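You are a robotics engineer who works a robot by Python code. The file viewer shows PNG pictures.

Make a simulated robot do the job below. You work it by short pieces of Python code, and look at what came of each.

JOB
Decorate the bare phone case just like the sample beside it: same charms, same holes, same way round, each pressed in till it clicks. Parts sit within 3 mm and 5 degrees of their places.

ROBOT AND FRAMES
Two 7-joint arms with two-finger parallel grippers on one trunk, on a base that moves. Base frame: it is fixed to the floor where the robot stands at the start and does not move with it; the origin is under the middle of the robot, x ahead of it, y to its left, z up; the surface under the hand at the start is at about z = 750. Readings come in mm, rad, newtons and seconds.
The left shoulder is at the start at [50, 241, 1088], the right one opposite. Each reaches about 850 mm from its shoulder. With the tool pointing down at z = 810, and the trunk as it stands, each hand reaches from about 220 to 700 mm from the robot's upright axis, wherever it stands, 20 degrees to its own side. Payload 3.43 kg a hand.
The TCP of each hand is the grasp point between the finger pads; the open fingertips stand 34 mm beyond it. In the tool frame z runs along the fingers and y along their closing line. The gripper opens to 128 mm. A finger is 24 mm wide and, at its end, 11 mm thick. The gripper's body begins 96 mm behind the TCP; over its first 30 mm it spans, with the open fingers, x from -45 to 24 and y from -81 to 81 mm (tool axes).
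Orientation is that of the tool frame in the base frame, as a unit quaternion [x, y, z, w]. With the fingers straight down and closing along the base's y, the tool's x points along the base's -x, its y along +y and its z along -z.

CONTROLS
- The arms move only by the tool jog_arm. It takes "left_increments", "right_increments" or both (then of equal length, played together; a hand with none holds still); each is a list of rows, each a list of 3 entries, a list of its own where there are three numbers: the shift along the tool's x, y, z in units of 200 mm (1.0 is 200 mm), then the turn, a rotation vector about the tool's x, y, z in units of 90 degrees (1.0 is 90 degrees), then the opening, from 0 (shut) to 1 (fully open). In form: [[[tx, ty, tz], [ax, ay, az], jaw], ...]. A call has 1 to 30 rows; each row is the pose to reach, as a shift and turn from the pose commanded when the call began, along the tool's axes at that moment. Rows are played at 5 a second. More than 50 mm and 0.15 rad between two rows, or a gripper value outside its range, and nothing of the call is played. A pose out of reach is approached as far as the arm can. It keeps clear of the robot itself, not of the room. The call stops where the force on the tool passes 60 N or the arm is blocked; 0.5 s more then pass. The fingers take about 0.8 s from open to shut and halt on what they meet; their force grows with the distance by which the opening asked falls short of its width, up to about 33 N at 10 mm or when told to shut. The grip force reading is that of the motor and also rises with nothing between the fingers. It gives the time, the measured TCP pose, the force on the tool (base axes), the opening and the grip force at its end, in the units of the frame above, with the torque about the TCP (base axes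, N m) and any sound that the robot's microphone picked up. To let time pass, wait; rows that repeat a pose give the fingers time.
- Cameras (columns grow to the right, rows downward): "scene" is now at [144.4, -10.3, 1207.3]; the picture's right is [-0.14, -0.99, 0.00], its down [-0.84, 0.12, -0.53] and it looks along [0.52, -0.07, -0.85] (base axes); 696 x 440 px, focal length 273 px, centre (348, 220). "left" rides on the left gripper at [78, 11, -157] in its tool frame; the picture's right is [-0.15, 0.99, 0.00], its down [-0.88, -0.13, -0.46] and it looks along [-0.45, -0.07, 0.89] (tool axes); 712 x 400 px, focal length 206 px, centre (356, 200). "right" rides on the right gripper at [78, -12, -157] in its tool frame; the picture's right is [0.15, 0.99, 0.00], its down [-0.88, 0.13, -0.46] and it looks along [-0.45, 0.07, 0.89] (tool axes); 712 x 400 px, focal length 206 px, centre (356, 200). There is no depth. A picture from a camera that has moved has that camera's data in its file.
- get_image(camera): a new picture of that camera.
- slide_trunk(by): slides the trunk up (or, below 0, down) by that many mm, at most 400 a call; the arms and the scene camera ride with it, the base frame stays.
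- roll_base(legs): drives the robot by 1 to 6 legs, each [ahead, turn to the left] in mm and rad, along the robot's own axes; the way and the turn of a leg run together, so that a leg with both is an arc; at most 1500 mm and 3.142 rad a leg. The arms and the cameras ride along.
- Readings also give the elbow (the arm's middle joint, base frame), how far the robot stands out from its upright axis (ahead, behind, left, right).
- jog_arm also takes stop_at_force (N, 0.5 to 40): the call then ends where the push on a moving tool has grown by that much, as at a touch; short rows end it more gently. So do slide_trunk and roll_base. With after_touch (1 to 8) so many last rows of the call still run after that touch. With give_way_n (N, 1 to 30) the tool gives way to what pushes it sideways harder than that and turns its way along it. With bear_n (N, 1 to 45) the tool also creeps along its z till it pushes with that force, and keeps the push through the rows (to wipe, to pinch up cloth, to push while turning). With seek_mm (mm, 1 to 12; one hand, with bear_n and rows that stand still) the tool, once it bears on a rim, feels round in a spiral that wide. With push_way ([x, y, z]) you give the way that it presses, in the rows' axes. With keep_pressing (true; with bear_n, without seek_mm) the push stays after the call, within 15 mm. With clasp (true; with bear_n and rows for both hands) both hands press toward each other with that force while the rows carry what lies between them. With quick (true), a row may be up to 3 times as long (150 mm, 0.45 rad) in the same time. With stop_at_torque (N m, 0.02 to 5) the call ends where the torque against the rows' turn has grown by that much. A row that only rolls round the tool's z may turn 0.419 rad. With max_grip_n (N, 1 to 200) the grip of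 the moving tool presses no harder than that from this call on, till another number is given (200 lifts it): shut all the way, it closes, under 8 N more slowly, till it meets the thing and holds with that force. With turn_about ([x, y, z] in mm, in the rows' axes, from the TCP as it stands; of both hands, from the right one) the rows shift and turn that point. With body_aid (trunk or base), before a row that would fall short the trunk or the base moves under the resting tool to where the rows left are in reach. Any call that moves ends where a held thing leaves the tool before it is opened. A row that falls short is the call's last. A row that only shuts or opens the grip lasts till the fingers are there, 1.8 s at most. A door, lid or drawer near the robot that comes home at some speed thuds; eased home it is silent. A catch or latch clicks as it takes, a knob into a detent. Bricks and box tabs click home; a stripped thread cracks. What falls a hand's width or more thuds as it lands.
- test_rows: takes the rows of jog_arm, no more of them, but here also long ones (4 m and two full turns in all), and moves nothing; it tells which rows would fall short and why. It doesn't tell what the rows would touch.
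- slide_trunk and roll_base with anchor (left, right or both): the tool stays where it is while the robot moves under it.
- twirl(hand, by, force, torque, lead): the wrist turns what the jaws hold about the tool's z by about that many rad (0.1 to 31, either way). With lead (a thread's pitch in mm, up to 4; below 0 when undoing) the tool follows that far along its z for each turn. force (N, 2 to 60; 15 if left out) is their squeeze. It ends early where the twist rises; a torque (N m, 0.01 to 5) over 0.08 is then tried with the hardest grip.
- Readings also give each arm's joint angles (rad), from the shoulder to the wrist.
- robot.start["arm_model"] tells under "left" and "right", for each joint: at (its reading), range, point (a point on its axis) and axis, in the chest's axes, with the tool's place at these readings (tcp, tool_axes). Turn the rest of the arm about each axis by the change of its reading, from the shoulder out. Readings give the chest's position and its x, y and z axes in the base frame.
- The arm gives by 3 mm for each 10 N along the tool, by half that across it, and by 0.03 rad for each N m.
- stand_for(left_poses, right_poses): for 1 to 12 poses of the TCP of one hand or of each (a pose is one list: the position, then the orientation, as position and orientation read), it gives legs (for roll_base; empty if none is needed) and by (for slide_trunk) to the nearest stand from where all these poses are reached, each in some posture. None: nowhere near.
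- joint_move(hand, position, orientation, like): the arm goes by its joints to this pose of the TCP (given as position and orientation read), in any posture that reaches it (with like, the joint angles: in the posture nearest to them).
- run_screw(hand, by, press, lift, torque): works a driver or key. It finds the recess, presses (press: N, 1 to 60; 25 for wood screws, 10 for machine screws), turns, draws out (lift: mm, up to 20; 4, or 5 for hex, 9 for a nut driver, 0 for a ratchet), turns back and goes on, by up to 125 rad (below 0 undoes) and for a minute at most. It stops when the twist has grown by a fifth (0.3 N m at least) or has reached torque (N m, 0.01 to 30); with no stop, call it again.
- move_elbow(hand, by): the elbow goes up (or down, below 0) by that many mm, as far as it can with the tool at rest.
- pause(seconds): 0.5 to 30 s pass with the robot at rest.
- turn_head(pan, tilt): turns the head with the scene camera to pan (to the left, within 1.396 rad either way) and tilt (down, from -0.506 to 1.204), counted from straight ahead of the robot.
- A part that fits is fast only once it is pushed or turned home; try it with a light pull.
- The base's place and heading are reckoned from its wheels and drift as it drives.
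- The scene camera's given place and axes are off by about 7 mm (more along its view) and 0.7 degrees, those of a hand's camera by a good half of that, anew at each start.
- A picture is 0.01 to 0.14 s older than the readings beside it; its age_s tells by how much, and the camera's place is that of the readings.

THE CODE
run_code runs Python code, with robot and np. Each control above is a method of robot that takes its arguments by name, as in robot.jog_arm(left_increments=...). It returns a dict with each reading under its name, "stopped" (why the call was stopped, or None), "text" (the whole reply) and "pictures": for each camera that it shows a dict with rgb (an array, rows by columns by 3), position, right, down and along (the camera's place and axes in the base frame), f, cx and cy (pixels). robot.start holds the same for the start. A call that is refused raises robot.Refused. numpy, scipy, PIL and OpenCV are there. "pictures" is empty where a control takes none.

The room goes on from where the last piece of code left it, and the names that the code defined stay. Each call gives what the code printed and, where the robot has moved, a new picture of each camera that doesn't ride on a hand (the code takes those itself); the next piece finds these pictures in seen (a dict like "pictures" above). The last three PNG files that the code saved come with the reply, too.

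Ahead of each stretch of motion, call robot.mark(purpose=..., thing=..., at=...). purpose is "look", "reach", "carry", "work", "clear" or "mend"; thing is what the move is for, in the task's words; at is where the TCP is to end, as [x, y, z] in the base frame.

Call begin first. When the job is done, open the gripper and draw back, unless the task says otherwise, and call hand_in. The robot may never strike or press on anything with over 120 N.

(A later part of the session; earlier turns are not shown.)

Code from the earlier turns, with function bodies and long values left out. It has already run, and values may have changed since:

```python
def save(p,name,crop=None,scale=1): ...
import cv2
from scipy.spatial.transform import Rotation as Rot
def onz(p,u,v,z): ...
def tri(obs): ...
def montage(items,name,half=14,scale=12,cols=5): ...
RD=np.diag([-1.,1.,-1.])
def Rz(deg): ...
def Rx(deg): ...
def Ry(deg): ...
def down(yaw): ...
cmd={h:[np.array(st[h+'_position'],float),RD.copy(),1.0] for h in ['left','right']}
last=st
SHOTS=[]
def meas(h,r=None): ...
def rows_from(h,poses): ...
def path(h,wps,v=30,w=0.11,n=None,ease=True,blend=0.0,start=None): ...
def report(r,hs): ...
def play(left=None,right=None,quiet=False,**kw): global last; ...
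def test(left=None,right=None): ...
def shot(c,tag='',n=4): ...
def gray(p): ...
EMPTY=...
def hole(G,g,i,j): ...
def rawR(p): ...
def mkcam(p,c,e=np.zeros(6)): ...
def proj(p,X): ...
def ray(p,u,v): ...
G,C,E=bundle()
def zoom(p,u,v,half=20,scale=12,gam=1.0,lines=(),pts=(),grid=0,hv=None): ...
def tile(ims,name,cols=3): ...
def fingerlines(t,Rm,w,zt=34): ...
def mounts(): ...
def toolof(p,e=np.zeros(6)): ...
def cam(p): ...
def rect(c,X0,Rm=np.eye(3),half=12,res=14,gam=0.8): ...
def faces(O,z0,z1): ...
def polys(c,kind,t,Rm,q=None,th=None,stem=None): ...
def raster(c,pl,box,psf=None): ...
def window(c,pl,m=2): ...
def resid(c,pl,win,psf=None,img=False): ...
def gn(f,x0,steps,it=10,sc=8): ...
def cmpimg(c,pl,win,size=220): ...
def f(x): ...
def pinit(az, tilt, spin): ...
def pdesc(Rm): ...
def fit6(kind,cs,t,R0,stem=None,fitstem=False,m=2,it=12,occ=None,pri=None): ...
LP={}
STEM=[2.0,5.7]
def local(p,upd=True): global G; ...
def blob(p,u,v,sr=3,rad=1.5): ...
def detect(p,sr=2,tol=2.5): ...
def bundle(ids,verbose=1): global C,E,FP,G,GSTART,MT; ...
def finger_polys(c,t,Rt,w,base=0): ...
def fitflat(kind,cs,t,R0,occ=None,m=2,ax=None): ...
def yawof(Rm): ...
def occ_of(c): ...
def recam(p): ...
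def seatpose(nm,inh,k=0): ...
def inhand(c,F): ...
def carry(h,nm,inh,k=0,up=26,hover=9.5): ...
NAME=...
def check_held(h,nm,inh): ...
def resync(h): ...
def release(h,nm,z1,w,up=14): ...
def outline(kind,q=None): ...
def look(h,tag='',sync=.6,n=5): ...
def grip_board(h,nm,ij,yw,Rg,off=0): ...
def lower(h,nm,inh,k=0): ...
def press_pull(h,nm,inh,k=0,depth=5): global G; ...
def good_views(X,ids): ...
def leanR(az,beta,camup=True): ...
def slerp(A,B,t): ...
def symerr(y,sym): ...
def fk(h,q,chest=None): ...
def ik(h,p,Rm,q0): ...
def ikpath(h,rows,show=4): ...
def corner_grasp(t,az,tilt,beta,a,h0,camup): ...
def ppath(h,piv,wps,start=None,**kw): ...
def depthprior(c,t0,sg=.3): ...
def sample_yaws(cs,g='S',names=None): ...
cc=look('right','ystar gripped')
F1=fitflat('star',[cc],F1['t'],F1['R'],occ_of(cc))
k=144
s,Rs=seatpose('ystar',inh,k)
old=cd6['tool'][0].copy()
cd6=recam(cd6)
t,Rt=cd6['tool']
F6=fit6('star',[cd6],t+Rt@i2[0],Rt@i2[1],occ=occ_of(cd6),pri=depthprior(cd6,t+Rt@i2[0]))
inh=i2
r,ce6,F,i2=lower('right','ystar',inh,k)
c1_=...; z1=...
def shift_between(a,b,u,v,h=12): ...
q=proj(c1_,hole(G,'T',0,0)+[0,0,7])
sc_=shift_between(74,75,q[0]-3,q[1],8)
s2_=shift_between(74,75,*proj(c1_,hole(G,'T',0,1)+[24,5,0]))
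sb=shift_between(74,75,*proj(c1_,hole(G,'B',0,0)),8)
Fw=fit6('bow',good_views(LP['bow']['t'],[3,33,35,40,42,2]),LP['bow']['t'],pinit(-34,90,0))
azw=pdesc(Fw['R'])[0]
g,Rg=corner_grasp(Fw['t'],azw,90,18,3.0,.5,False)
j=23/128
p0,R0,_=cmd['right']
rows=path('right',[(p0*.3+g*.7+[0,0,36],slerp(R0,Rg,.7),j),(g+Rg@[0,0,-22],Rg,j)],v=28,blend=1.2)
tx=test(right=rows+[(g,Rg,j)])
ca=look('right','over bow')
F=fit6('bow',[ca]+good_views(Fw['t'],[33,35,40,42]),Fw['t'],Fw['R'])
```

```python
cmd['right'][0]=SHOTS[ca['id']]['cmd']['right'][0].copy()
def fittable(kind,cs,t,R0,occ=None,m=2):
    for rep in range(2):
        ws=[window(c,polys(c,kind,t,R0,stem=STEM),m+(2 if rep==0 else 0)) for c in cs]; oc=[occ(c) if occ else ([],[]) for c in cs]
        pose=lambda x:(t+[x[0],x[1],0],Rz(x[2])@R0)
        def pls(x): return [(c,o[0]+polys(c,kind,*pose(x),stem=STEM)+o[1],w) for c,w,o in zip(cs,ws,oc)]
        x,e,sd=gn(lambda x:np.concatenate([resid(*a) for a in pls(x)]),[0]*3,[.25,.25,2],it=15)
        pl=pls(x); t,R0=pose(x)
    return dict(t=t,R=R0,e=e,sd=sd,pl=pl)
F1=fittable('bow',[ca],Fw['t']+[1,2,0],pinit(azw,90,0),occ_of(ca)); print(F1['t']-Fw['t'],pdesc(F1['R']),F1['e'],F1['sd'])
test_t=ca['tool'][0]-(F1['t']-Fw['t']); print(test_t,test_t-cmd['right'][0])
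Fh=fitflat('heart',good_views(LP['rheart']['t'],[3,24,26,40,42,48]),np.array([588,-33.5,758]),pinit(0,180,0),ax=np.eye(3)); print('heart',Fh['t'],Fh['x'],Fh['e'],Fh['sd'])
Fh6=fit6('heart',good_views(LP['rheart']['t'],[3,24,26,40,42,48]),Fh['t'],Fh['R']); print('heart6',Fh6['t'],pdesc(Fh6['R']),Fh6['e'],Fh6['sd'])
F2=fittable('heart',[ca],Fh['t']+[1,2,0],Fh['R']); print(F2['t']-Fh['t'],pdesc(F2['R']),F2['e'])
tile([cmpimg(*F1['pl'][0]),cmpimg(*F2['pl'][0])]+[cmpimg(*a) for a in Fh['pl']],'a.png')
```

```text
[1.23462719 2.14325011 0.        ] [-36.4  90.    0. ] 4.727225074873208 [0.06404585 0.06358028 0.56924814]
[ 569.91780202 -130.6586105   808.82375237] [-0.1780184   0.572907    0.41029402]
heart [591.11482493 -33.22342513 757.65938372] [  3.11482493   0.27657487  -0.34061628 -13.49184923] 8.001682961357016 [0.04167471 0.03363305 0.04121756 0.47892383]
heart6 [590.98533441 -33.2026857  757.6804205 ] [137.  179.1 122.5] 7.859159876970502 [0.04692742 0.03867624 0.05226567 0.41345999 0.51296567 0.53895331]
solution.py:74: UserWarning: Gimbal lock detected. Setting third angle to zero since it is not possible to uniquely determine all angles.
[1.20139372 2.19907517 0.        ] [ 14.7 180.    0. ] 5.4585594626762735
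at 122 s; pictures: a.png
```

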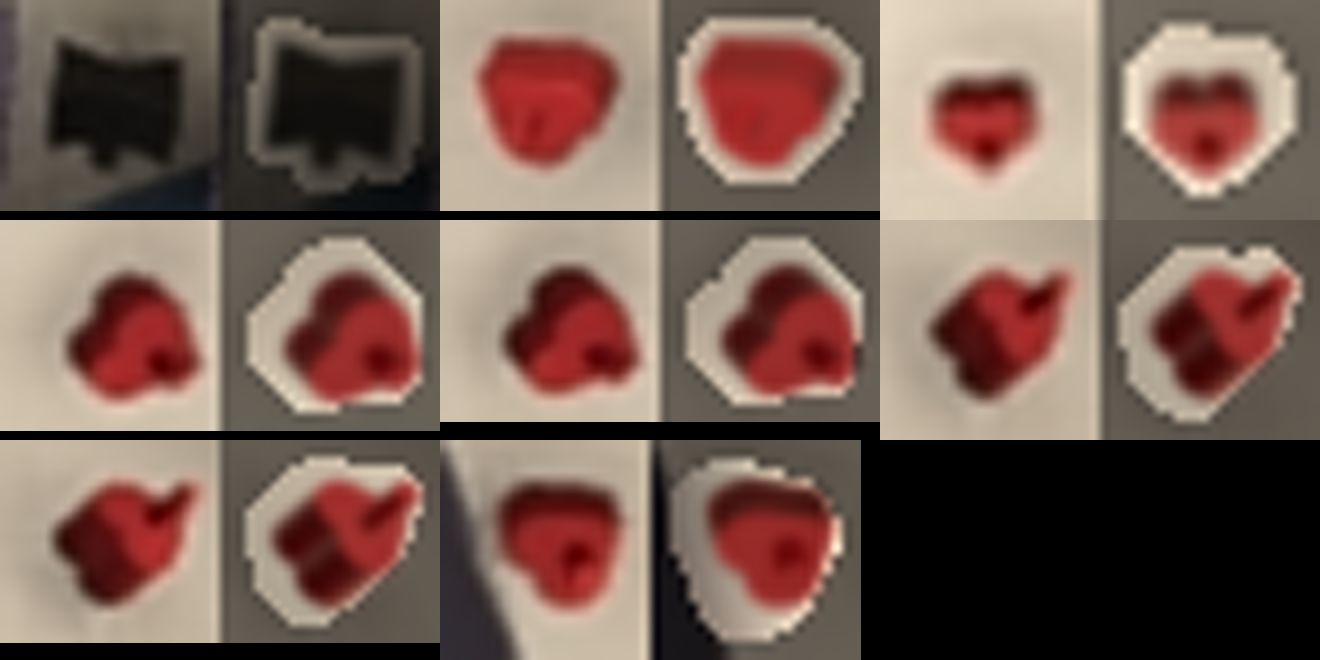

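```python
LP['rheart']=Fh
cmd['right'][0]+=.6*(test_t-cmd['right'][0])
g,Rg=corner_grasp(Fw['t'],-36.5,90,18,3.0,.6,False); j=cmd['right'][2]
robot.mark(purpose='reach',thing=NAME['bow'],at=g.tolist())
r=play(right=path('right',[(g,Rg,j)],v=6),stop_at_force=4)
def rel_look(tag,Fref,R0):
    c=look('right',tag,sync=0); d=c['tool'][0]-cmd['right'][0]
    E[c['id']]=E.get(c['id'],np.zeros(6))-np.r_[d*[1,1,.5],0,0,0]; c=recam(c)
    F1=fittable(Fref['kind'],[c],Fref['t'],R0,occ_of(c)); print('seen at',(F1['t']-Fref['t']).round(2),Rot.from_matrix(F1['R']@R0.T).as_rotvec(degrees=True).round(1),round(F1['e'],1),'in hand',inhand(c,F1)[0].round(2))
    return c,F1
cb,F1=rel_look('at bow',Fw,pinit(-36.5,90,0)); t,Rt=cb['tool']
cor=t+Rt@[-12,0,34.3]; print('corner',cor.round(2),'in charm',(F1['R'].T@(cor-F1['t'])).round(2))
tile([zoom(cb,355,190,half=30,scale=10,gam=.6),cmpimg(*F1['pl'][0])],'a.png')
```

```text
right t 123.3 pos [ 564.8 -126.5  787.9] err [0.  0.7 0.4] rot [-0.22 -0.01  0.21] F [-0.6, -0.1, -0.1] T [-0.04, -0.02, -0.03] w 22.7 g 0.0 stop None
  extra {"right joints allow a turn about the tool's z of": [1.92, -4.014]}
shot 78 right few holes 1
  tool [ 566.86 -124.23  788.48] vs cmd [2.09 2.94 0.99] [-0.13 -0.08  0.19] vs read [2.06 2.27 0.58]
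seen at [-0.37 -0.51  0.  ] [ 0.   0.  -1.6] 5.0 in hand [-11.58   0.52  37.78]
corner [ 547.08 -114.2   759.02] in charm [-3.44  0.54  0.65]
at 123 s; pictures: scene, a.png
```

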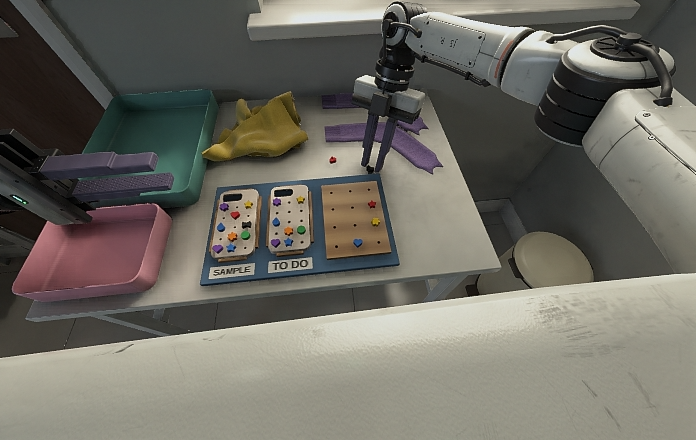

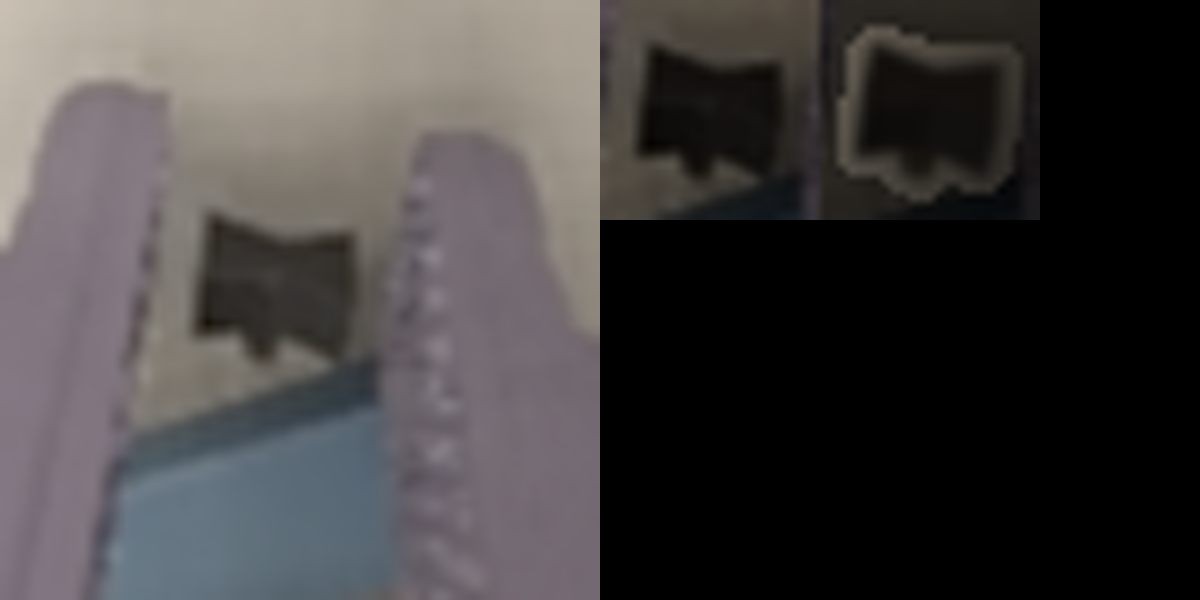

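```python
g=cmd['right'][0]+Rg@[0,.5,.3]
r=play(right=[(g,Rg,19/128),(g,Rg,13/128),(g,Rg,0)])
cc,F1=rel_look('bow gripped',Fw,pinit(-36.5,90,0))
assert 13.5<last['right_gripper_width']<16
inh=(inhand(cc,F1)[0],Rg.T@pinit(-36.5,90,180))
HB=hole(G,'B',0,2); kb=-90; Rs=Rz(kb)@inh[1].T
p0,R0,_=cmd['right']; c0_=p0+R0@inh[0]
first=[(p0+[.5,-.3,4],R0,0),(p0+[1,-.6,13],R0,0)]
rows=first+ppath('right',inh[0],[(c0_+[-5,0,50],slerp(R0,Rs,.12),0),(HB+[0,0,36],slerp(R0,Rs,.93),0),(HB+[0,0,14],Rs,0)],v=28,w=.135,blend=1.0,start=first[-1])+[(HB+[0,0,10.5]-Rs@inh[0],Rs,0)]
BODY=np.array([[x,y,z] for x in(-45,24) for y in(-81,81) for z in(-96,-140)]+[[x,y,z] for x in(60,105) for y in(-35,35) for z in(-140,-190)])
print([int((p+BODY@Rm.T)[:,2].min()) for p,Rm,_ in rows])
tx=test(right=rows);print(len(rows),tx);assert 'every row' in tx
ikpath('right',rows,5)
robot.mark(purpose='carry',thing=NAME['bow'],at=rows[-1][0].tolist())
play(right=rows);print(last['right_joint angles'],last['right_elbow'])
cs_=look('scene','bow over board'); cd7=look('right','bow over board'); t,Rt=cd7['tool']
F=fitflat('bow',[cd7],t+Rt@inh[0],Rt@inh[1],occ_of(cd7)); print(F['x'].round(2),F['t']-HB,F['e'])
tile([zoom(cd7,356,180,half=40,scale=8,gam=.7,pts=[proj(cd7,HB)]),zoom(cs_,*proj(cs_,HB),half=20,scale=16,gam=.7,pts=[proj(cs_,HB)]),cmpimg(*F['pl'][0])],'a.png',2)
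```

```text
right t 124.6 pos [ 564.7 -126.8  786.8] err [ 0.3  0.7 -0.4] rot [-0.22 -0.01  0.21] F [-0.4, 0.8, 0.7] T [0.0, -0.01, 0.0] w 14.5 g 29.8 stop None
  extra {'left_mean force': [0.21, 0.07, -0.24], 'right_mean force': [0.13, 0.18, -0.06], "right joints allow a turn about the tool's z of": [1.92, -4.014]}
shot 79 right few holes 0
  tool [ 565.43 -124.62  787.63] vs cmd [1.03 2.89 0.43] [-0.11 -0.13  0.21] vs read [0.73 2.18 0.83]
seen at [ 0.2  -0.71  0.  ] [-0.  -0.  -1.6] 6.8 in hand [-11.13  -0.14  37.03]
[875, 884, 885, 888, 894, 902, 907, 907, 903, 897, 887, 878, 869, 860, 851, 843, 836, 829, 824, 819, 815, 813, 808, 802, 795, 791, 789, 786]
28 every row is in reach
0 [ 1.48  0.24 -1.66  0.74 -1.27  1.57  1.12] 0.0 elbow [ 353. -296. 1057.] wrist [ 624. -171. 1016.]
5 [ 1.53  0.4  -1.62  1.04 -1.3   1.49  1.1 ] 0.0 elbow [ 342. -343. 1075.] wrist [ 594. -180. 1053.]
10 [ 1.48  0.73 -1.54  1.57 -1.43  1.15  0.8 ] 0.0 elbow [ 292. -433. 1064.] wrist [ 508. -224. 1053.]
15 [ 1.26  0.97 -1.43  1.77 -1.34  0.82  0.11] 0.0 elbow [ 233. -485. 1031.] wrist [ 455. -284. 1005.]
20 [ 0.91  1.   -1.15  1.67 -0.91  0.83 -0.96] 0.0 elbow [ 199. -492.  981.] wrist [ 453. -336.  940.]
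25 [ 0.77  0.85 -1.01  1.39 -0.75  1.11 -1.6 ] 0.0 elbow [ 207. -463.  938.] wrist [ 482. -357.  879.]
27 [ 0.76  0.84 -1.    1.37 -0.74  1.12 -1.62] 0.0 elbow [ 208. -461.  936.] wrist [ 483. -357.  873.]
right t 130.5 pos [ 484.  -133.7  800.3] err [ 0.7 -0.8  0.7] rot [-0.42  0.15  0.21] F [-0.6, -0.2, 0.5] T [0.02, 0.03, -0.01] w 14.5 g 29.8 stop None
  extra {"right joints allow a turn about the tool's z of": [5.411, -1.396]}
[0.773, 0.843, -1.031, 1.36, -0.733, 1.114, -1.637] [207.9, -456.8, 944.5]
shot 80 scene n 22 8 22 med 0.08 e [-0.06 -0.15  0.15 -0.01  0.01  0.04] case [421.06  67.11  -0.95]
shot 81 right n 14 6 13 med 0.08 e [-1.51 -1.59 -1.2  -0.1   0.    0.04] case [421.2   66.95  -0.89]
  tool [ 483.33 -134.04  799.84] vs cmd [ 0.07 -1.19  0.27] [-0.42  0.09  0.21] vs read [-0.67 -0.34 -0.46]
[0.87 0.54 3.24] [ 0.45397702 -2.21278048 10.54613538] 8.135425435158645
at 131 s; pictures: scene, a.png
```

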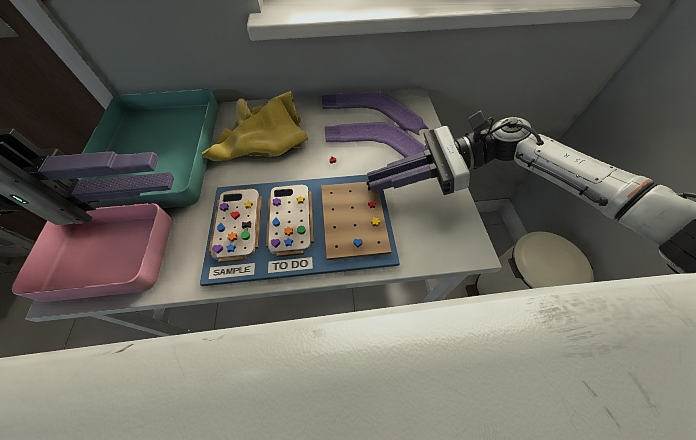

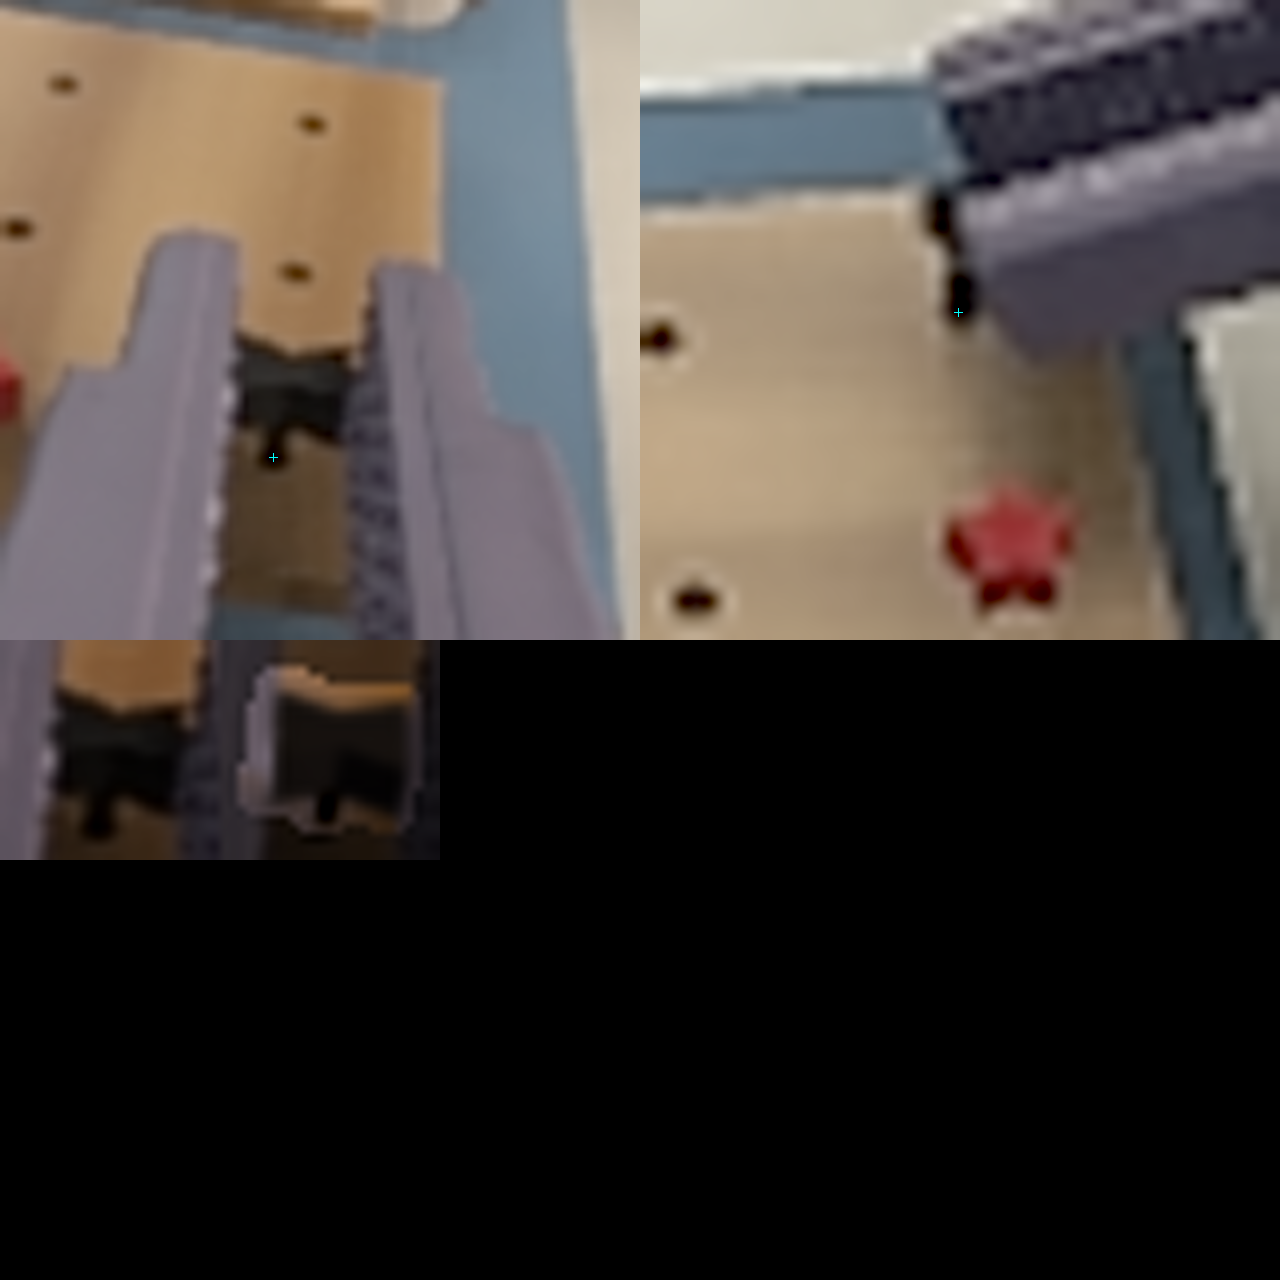

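```python
cs_=look('scene','bow over board b',n=16)
def occ_hole(c0,HBs):
    f0=occ_of(c0)
    def f(c):
        b,fr=f0(c); disc=HBs+np.c_[outline('round',[2.3]),np.zeros(24)]
        return [(proj(c,disc),[0]*9+[1])]+b,fr
    return f
t,Rt=cd7['tool']
for m in (2,3):
    F=fitflat('bow',[cd7,cs_],t+Rt@inh[0],Rt@inh[1],occ_hole(cd7,HB),m=m,ax=np.eye(3)); print(F['x'].round(2),F['t']-HB,F['e'],F['sd'].round(2))
def wire(c,kind,t,Rm): return [np.r_[P,P[:1]] for P,b in polys(c,kind,t,Rm,stem=STEM) if not b[4] ]
tile([zoom(cs_,*proj(cs_,HB)-[0,3],half=12,scale=24,gam=.7,lines=(wire(cs_,'bow',F['t'],F['R'])+[proj(cs_,l) for l in fingerlines(t,Rt,14.5)]) if o else []) for o in (0,1)]+[cmpimg(*a,size=280) for a in F['pl']],'a.png',2)
```

```text
shot 82 scene n 22 8 22 med 0.08 e [-0.06 -0.15  0.15 -0.01  0.01  0.04] case [421.06  67.11  -0.95]
[ 0.32 -0.58 -0.16  0.81] [ 0.23090148 -1.92470952 10.38170925] 8.178479183657151 [0.14 0.16 0.17 0.7 ]
[ 0.38 -0.63 -0.19  1.02] [ 0.29243208 -1.97864666 10.34708207] 8.287301998534899 [0.11 0.15 0.15 0.72]
at 131 s; pictures: a.png
```

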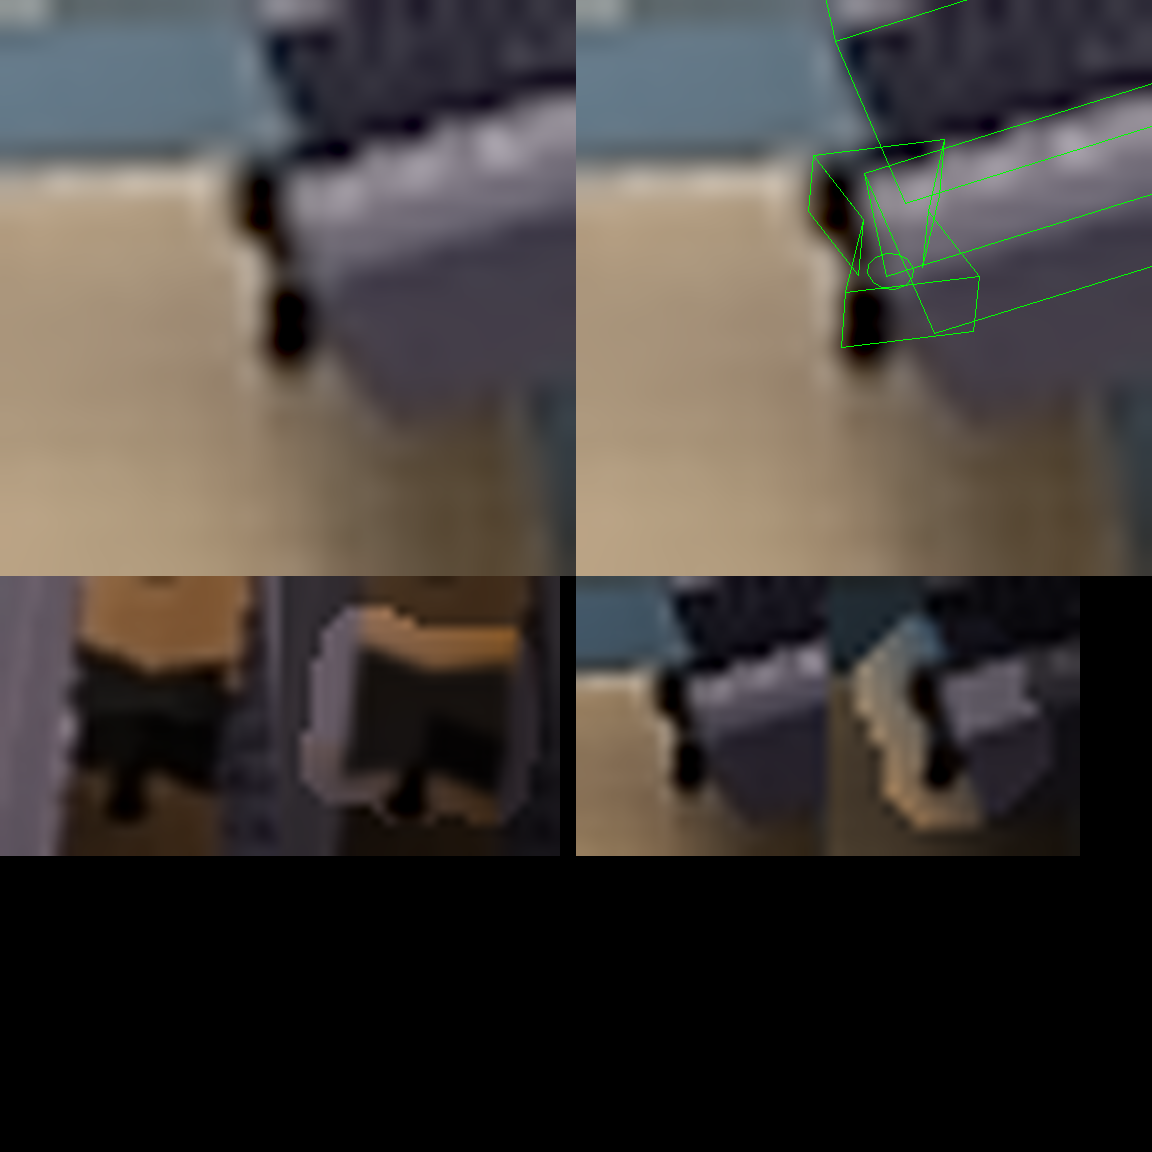

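```python
inh=(inhand(cd7,F)[0],inh[1]); cmd['right'][0]+=(cd7['tool'][0]-cmd['right'][0])*.5
s=HB-cd7['tool'][1]@inh[0]; print(s-cmd['right'][0])
robot.mark(purpose='carry',thing=NAME['bow'],at=(s+[0,0,2]).tolist())
r=play(right=[(s+[0,0,dz],Rs,0) for dz in (8.8,7.3,6,4.6,3.2,1.8)],stop_at_force=3)
ce7=look('right','bow in board'); cs_=look('scene','bow in board',n=10); t,Rt=ce7['tool']
F=fitflat('bow',[ce7,cs_],t+Rt@inh[0],Rt@inh[1],occ_hole(ce7,HB),m=2,ax=np.eye(3)); print(F['x'].round(2),F['t']-HB,F['e'],F['sd'].round(2))
tile([zoom(ce7,356,185,half=30,scale=10,gam=.6),zoom(cs_,*proj(cs_,HB),half=15,scale=20,gam=.7)],'a.png',2)
```

```text
[ -0.27918258   1.74156014 -10.29231422]
right t 132.1 pos [ 484.1 -131.6  796.2] err [1.1 0.5 4.9] rot [-0.17  0.04  0.23] F [0.4, -1.0, -0.1] T [0.01, 0.02, 0.01] w 14.5 g 29.8 stop stopped in row 5 (right hand): the force on the tool changed by as much as was asked; the commanded pose now lies on the row's line, as far along as the tool got
  extra {"right joints allow a turn about the tool's z of": [5.411, -1.396], 'stopped in row 5 (right hand)': "the force on the tool changed by as much as was asked; the commanded pose now lies on the row's line, as far along as the tool got"}
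shot 83 right n 14 6 14 med 0.06 e [-0.96 -1.49 -0.34 -0.07  0.01  0.03] case [421.41  66.86  -1.26]
  tool [ 483.84 -131.92  795.83] vs cmd [0.81 0.14 4.54] [-0.23  0.04  0.19] vs read [-0.26 -0.32 -0.37]
shot 84 scene n 22 8 22 med 0.07 e [-0.08 -0.14  0.09 -0.01  0.01  0.04] case [421.03  67.08  -0.96]
[ 0.34  0.59 -0.41  1.54] [1.17943235 0.81489474 6.03416393] 8.717844202631829 [0.1  0.14 0.14 0.59]
at 132 s; pictures: scene, a.png
```

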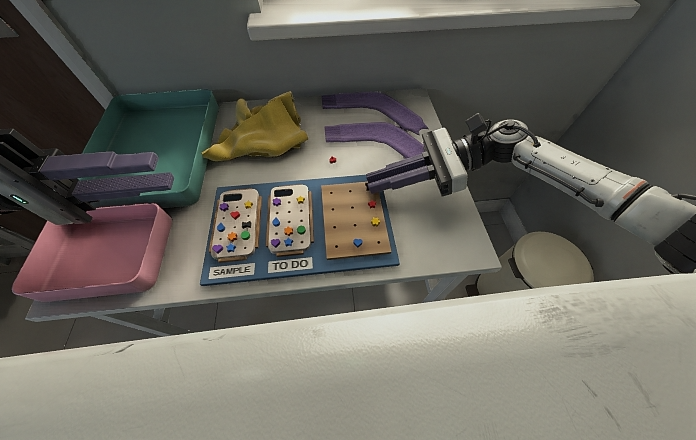

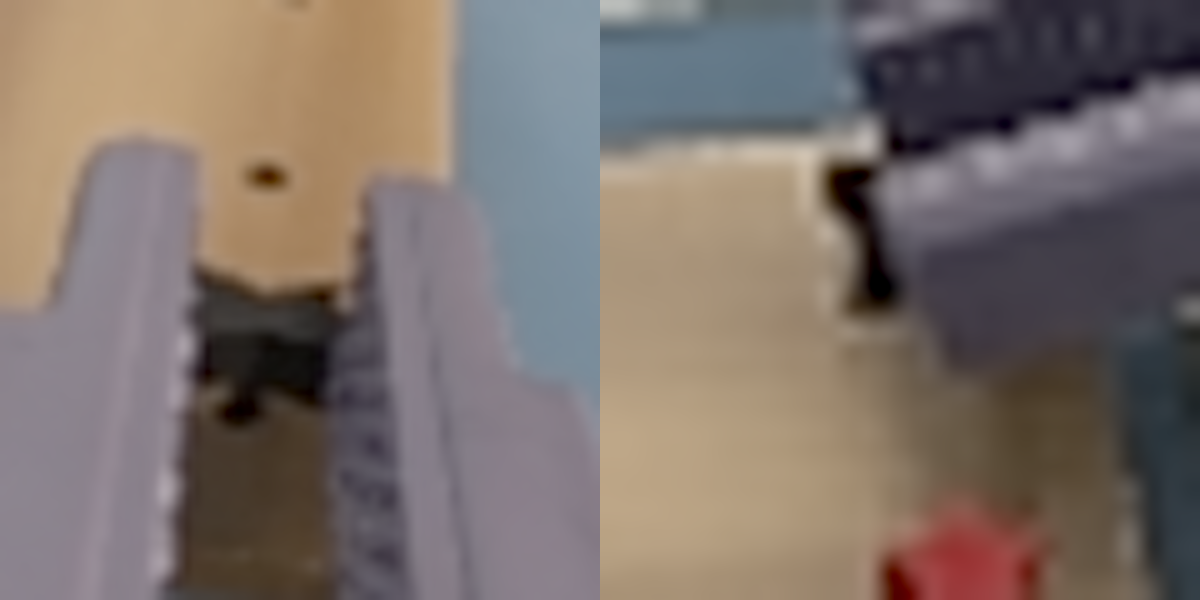

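```python
p=cmd['right'][0]+[-1.0,-.55,0]
r=play(right=[(p+[0,0,dz],Rs,0) for dz in (.3,-.5,-1.8,-3.2,-4.4)],stop_at_force=4)
cf7=look('right','bow in board'); cs_=look('scene','bow in board',n=10); t,Rt=cf7['tool']
F=fitflat('bow',[cf7,cs_],t+Rt@inh[0],Rt@inh[1],occ_hole(cf7,HB),m=2,ax=np.eye(3)); print(F['x'].round(2),F['t']-HB,F['e'],F['sd'].round(2))
tile([zoom(cf7,356,185,half=30,scale=10,gam=.6),zoom(cs_,*proj(cs_,HB),half=15,scale=20,gam=.7)],'a.png',2)
```

```text
right t 133.8 pos [ 483.5 -131.1  796.1] err [1.  1.4 4.7] rot [-0.01 -0.03  0.18] F [0.1, -0.8, 0.0] T [0.01, 0.03, 0.0] w 14.5 g 29.3 stop stopped in row 5 (right hand): the force on the tool changed by as much as was asked; the commanded pose now lies on the row's line, as far along as the tool got
  extra {"right joints allow a turn about the tool's z of": [5.411, -1.396], 'stopped in row 5 (right hand)': "the force on the tool changed by as much as was asked; the commanded pose now lies on the row's line, as far along as the tool got"}
shot 85 right n 14 6 14 med 0.08 e [ 0.52 -0.27 -0.32 -0.04 -0.07  0.05] case [421.35  66.82  -0.99]
  tool [ 482.93 -132.14  795.11] vs cmd [0.41 0.38 3.68] [0.03 0.05 0.26] vs read [-0.57 -1.04 -0.99]
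shot 86 scene n 22 8 22 med 0.06 e [-0.08 -0.12  0.16 -0.01  0.01  0.04] case [421.03  67.09  -0.95]
[ 0.04  0.43 -0.37  0.2 ] [-0.07660468  0.52183542  5.48955298] 8.655962013031402 [0.14 0.14 0.18 0.69]
at 134 s; pictures: scene, a.png
```

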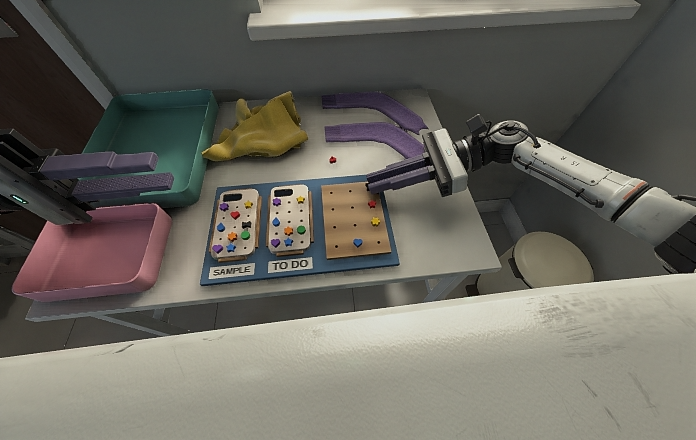

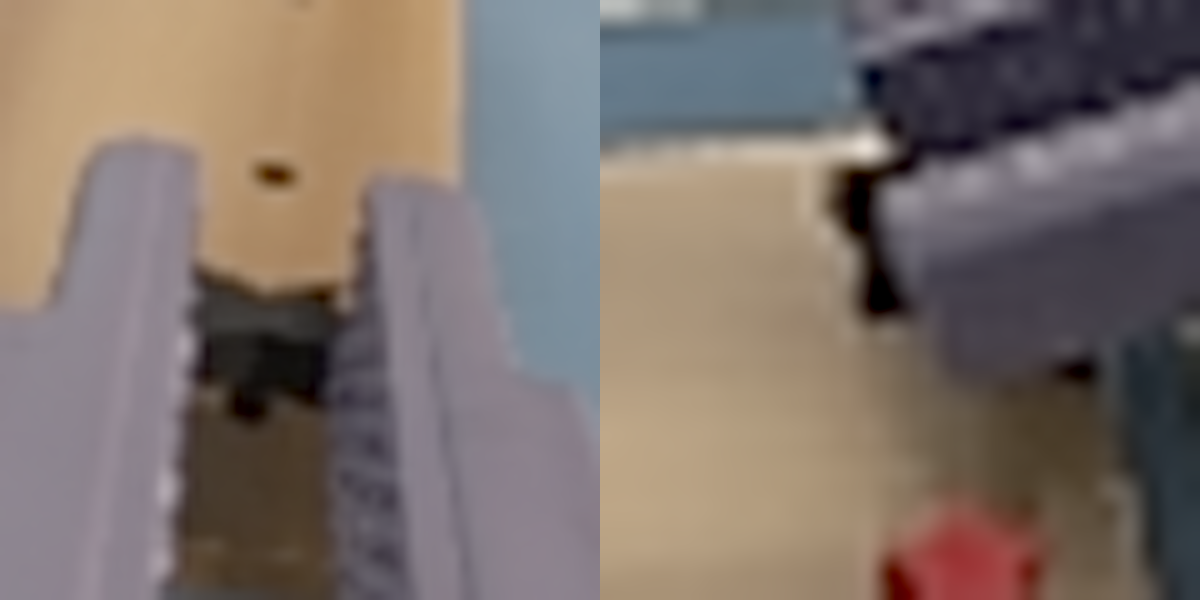

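```python
cf7=look('right','bow in board c',sync=0,n=16)
disc=HB+np.c_[outline('round',[2.3]),np.zeros(24)]; disc=np.r_[disc,disc[:1]]
tip=F['t']+np.c_[outline('round',[2.0]),np.full(24,-5.6)]@F['R'].T; tip=np.r_[tip,tip[:1]]
def zz(c,ln=[]):
    c=dict(c); c['f32']=c['f32']*(255/np.percentile(c['f32'][192:200,345:356],95))*.8
    return zoom(c,351,191,half=12,scale=20,gam=.8,grid=2,lines=ln)
tile([zz(cc),zz(cd7),zz(cf7),zz(cc,[proj(cf7,disc),proj(cf7,tip)]),zz(cd7,[proj(cd7,disc),proj(cf7,tip)]),zz(cf7,[proj(cf7,disc),proj(cf7,tip)])],'a.png',3)
```

```text
shot 87 right n 14 6 14 med 0.08 e [ 0.52 -0.27 -0.32 -0.04 -0.07  0.05] case [421.35  66.82  -0.99]
  tool [ 482.93 -132.14  795.11] vs cmd [0.16 0.15 0.  ] [0.03 0.05 0.26] vs read [-0.57 -1.04 -0.99]
at 134 s; pictures: a.png
```

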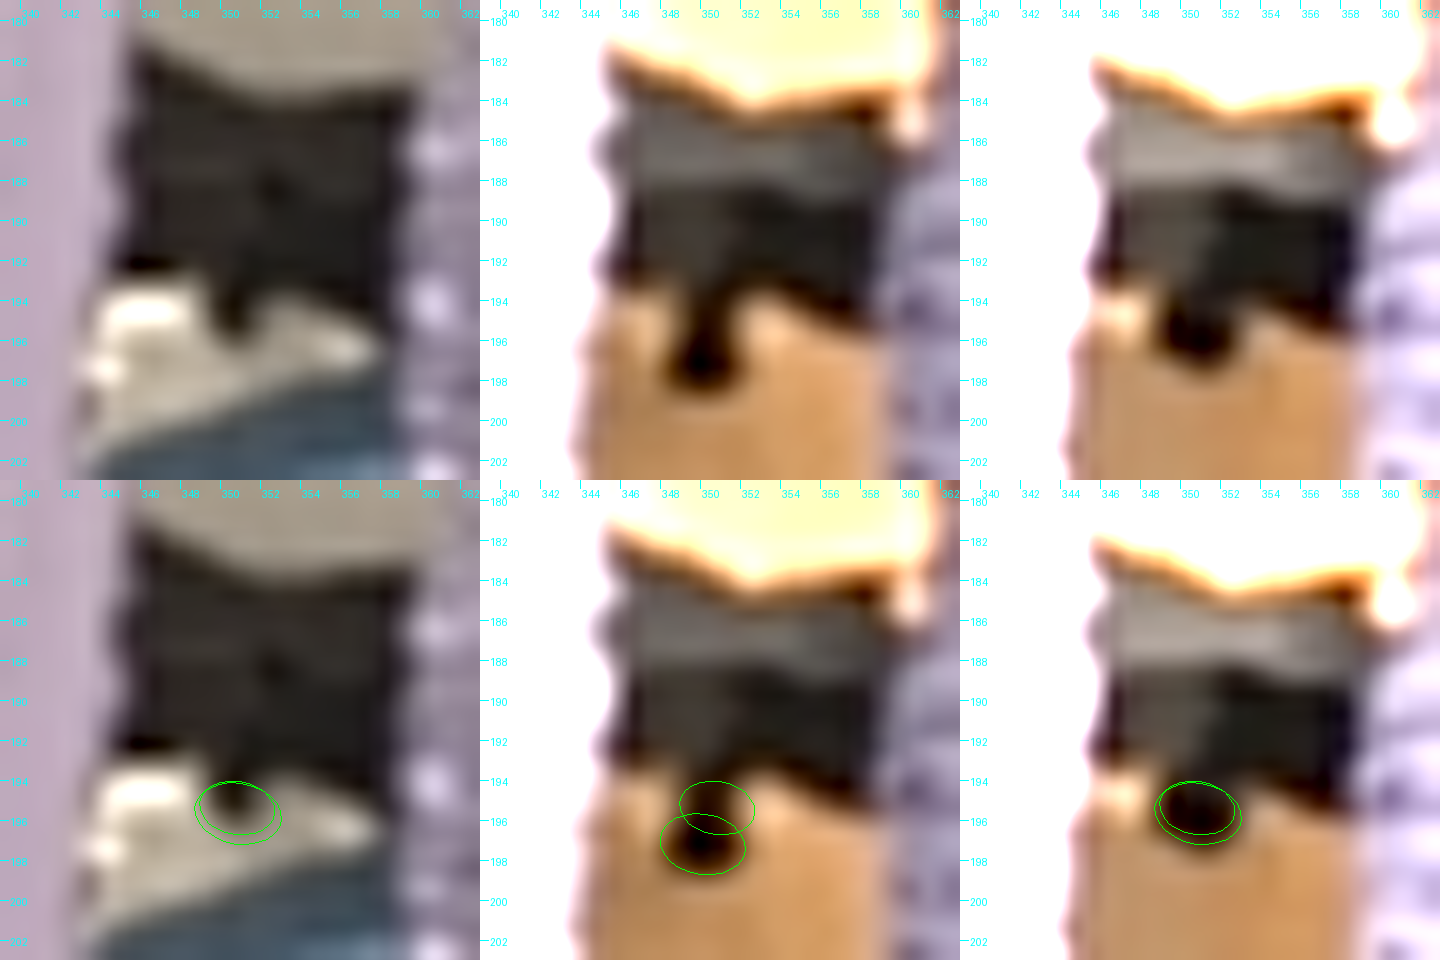

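```python
p=cmd['right'][0]+[.25,-.9,0]
r=play(right=[(p+[0,0,dz],Rs,0) for dz in (.6,0,-1.3,-2.6,-3.7)],stop_at_force=4)
cg7=look('right','bow in board'); cs_=look('scene','bow in board',n=10); t,Rt=cg7['tool']
F=fitflat('bow',[cg7,cs_],t+Rt@inh[0],Rt@inh[1],occ_hole(cg7,HB),m=2,ax=np.eye(3)); print(F['x'].round(2),F['t']-HB,F['e'],F['sd'].round(2))
tile([zoom(cg7,356,185,half=30,scale=10,gam=.6),zoom(cs_,*proj(cs_,HB),half=15,scale=20,gam=.7)],'a.png',2)
```

```text
right t 135.1 pos [ 483.2 -132.3  790.6] err [ 0.2  0.9 -0.8] rot [0.05 0.04 0.23] F [-0.1, 0.3, -0.8] T [0.0, -0.03, 0.02] w 14.5 g 29.5 stop None
  extra {"right joints allow a turn about the tool's z of": [5.411, -1.396]}
shot 88 right n 14 6 13 med 0.07 e [ 0.22 -1.06 -0.35 -0.02 -0.02 -0.03] case [421.33  66.69  -1.04]
  tool [ 482.9  -133.3   791.42] vs cmd [-0.12 -0.11  0.01] [ 0.04 -0.03  0.27] vs read [-0.3  -1.    0.82]
shot 89 scene n 22 8 22 med 0.06 e [-0.05 -0.17  0.13 -0.01  0.01  0.04] case [421.04  67.08  -0.94]
[ 0.11  0.56 -0.47  0.07] [-0.00620829 -0.50697298  1.7104085 ] 8.815980715638023 [0.12 0.14 0.17 0.91]
at 135 s; pictures: scene, a.png
```

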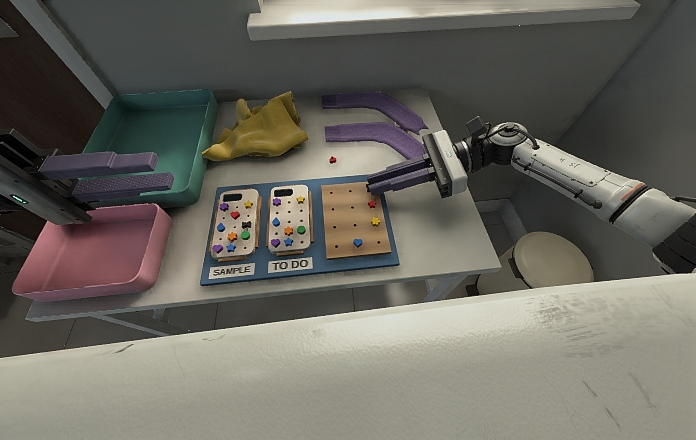

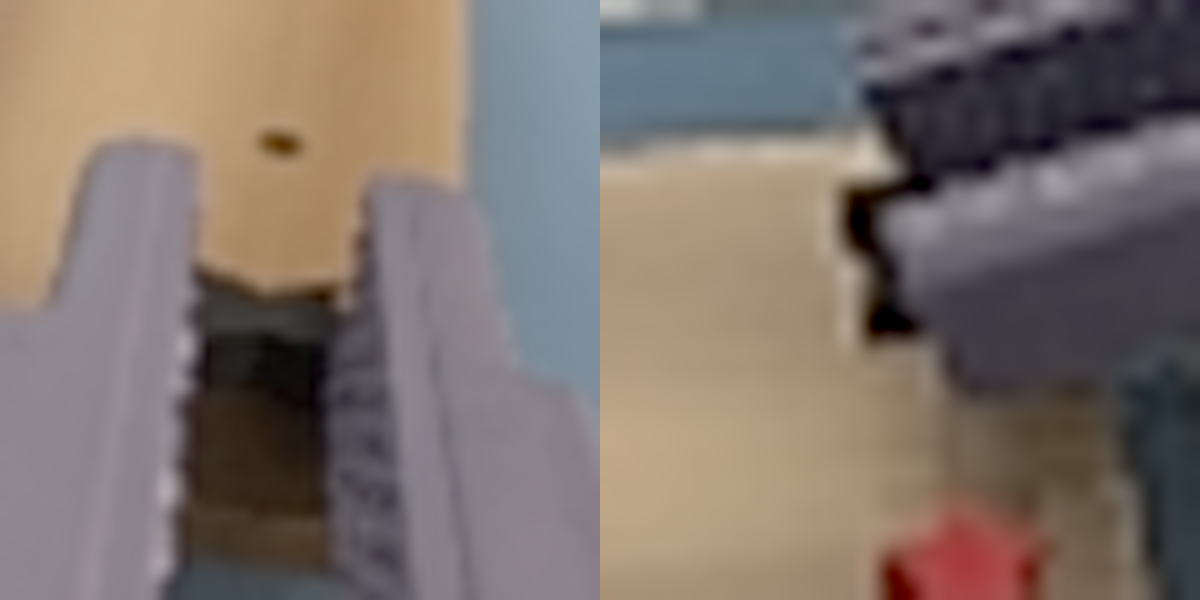

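```python
p0,R0,_=cmd['right']; j=27/128; piv=np.array([-12,0,34.3]); Rg=down(-89.5); g=HB+[0,0,38.1]
first=[(p0,R0,j),(p0+[0,0,2],R0,j)]
a=p0+R0@piv; b=g+Rg@piv
rows=first+ppath('right',piv,[(a*.8+b*.2+[0,0,6],slerp(R0,Rg,.2),j),(a*.15+b*.85+[0,0,6],slerp(R0,Rg,.9),j),(b,Rg,j)],v=10,w=.13,blend=1,start=first[-1])
tx=test(right=rows);print(len(rows),tx);assert 'every row' in tx
robot.mark(purpose='reach',thing=NAME['bow'],at=g.tolist())
play(right=rows); EMPTY['B'].remove((0,2))
ca=look('right','bow regrip')
F=fitflat('bow',[ca],HB+[0,0,1],Rz(-89.5),occ_of(ca)); print(F['x'].round(2),inhand(ca,F)[0].round(2),F['e'])
tile([zoom(ca,356,185,half=30,scale=10,gam=.6),cmpimg(*F['pl'][0])],'a.png',2)
```

```text
16 every row is in reach
right t 139.0 pos [ 484.5 -101.1  805. ] err [ 1.4 -0.  -0.1] rot [-0.    0.16 -0.18] F [0.1, 0.4, -0.1] T [0.02, 0.01, -0.04] w 27.0 g 0.0 stop None
  extra {"right joints allow a turn about the tool's z of": [3.491, -2.443]}
shot 90 right n 6 0 6 med 0.08 e [-0.23  0.44 -0.95  0.01  0.01 -0.05] case [421.04  67.08  -0.94]
  tool [ 483.12 -100.5   805.23] vs cmd [-0.01  0.57  0.09] [ 0.    0.13 -0.13] vs read [-1.38  0.6   0.23]
[-0.13 -0.2   0.29] [-0.45 -0.12 37.19] 5.630039953307304
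at 139 s; pictures: scene, a.png
```

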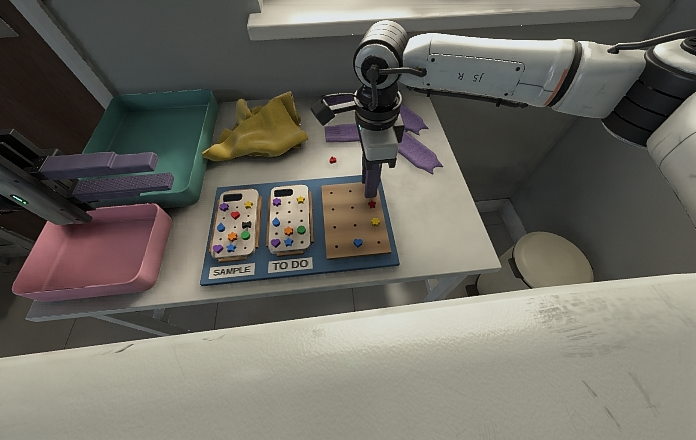

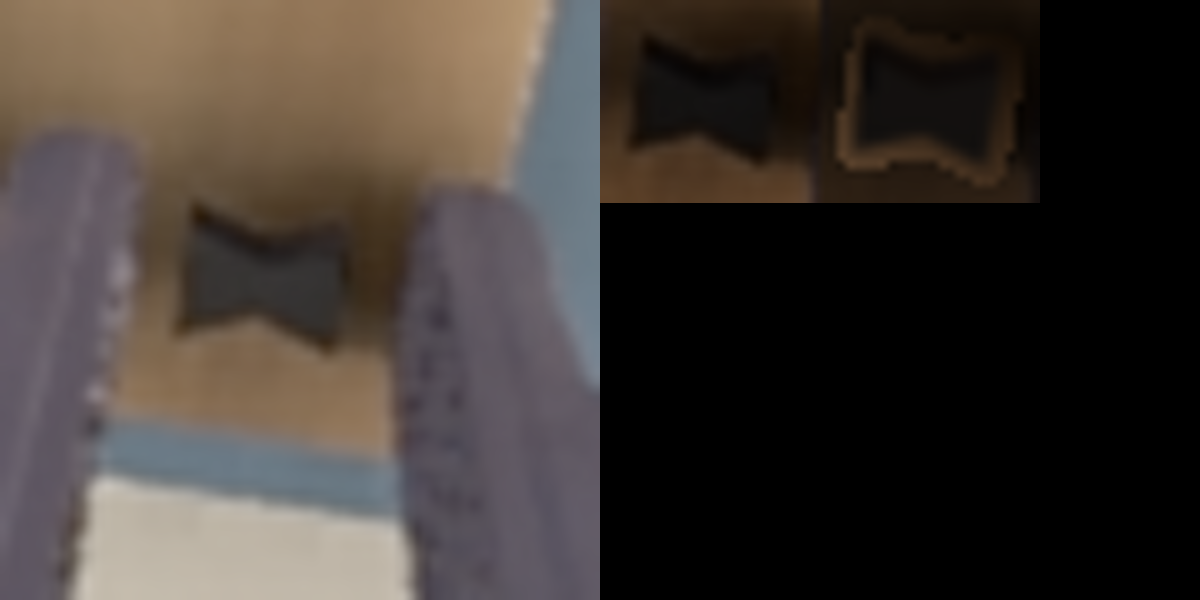

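```python
p0=cmd['right'][0].copy()
play(right=[(p0,Rg,16/128),(p0,Rg,0)])
assert 13.5<last['right_gripper_width']<16
inh=(np.array([-.45,-.1,37.1]),RD.T@Rz(0))
s,Rs=seatpose('bow',inh); tx=test(right=[(cmd['right'][0]+[0,0,28],Rg,0),(s+[0,0,26],Rs,0),(s,Rs,0)]);print(tx);assert 'every row' in tx
carry('right','bow',inh); EMPTY['B'].append((0,2))
cs_=look('scene','bow over hole')
cd8,F,i2=check_held('right','bow',inh)
sample_yaws([cd8],'T',['oflower','drop','bstar','pheart'])
tile([zoom(cd8,356,180,half=60,scale=5,gam=.8),cmpimg(*F['pl'][0]),rect(cd8,F['t']+[0,0,7.6],Rz(G[3]),res=20,gam=.7)],'a.png')
```

```text
right t 140.5 pos [ 484.4 -100.7  805.2] err [1.3 0.  0. ] rot [-0.16 -0.16 -0.1 ] F [0.4, -0.3, 0.1] T [0.0, 0.01, 0.02] w 14.7 g 32.9 stop None
  extra {'left_mean force': [-0.16, -0.04, -0.03], 'right_mean force': [-0.23, -0.09, 0.06], "right joints allow a turn about the tool's z of": [3.491, -2.443]}
every row is in reach
right t 145.6 pos [420.6  43.6 818. ] err [0.4 0.4 0. ] rot [-0.11  0.12  0.02] F [0.5, 0.6, -0.1] T [-0.01, 0.0, -0.01] w 14.7 g 33.2 stop None
  extra {"right joints allow a turn about the tool's z of": [4.712, -1.222]}
shot 91 scene n 18 3 18 med 0.09 e [-0.05 -0.19  0.11 -0.01  0.01  0.05] case [421.03  67.08  -0.94]
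shot 92 right n 19 4 19 med 0.04 e [ 0.49  0.26 -0.39 -0.02 -0.03 -0.  ] case [421.09  67.29  -0.89]
  tool [420.85  44.21 817.73] vs cmd [ 0.65  0.96 -0.26] [-0.16  0.12  0.04] vs read [ 0.25  0.61 -0.27]
in hand [-0.58 -0.1  37.1 ] was [-0.45 -0.1  37.1 ] yaw -1.01 dyaw -0.12 case -0.89 off hole [0.63 0.66 9.24] e 7.1 [0.05 0.09 0.48]
T oflower rel yaw 0.0 +- 1.0 xy [0. 0.] e 7.3
T drop rel yaw -3.32 +- 0.81 xy [0.02 0.24] e 6.2
T bstar rel yaw -0.53 +- 0.49 xy [0.14 0.29] e 4.8
T pheart rel yaw 0.66 +- 0.95 xy [0.03 0.18] e 5.6
at 146 s; pictures: scene, a.png
```

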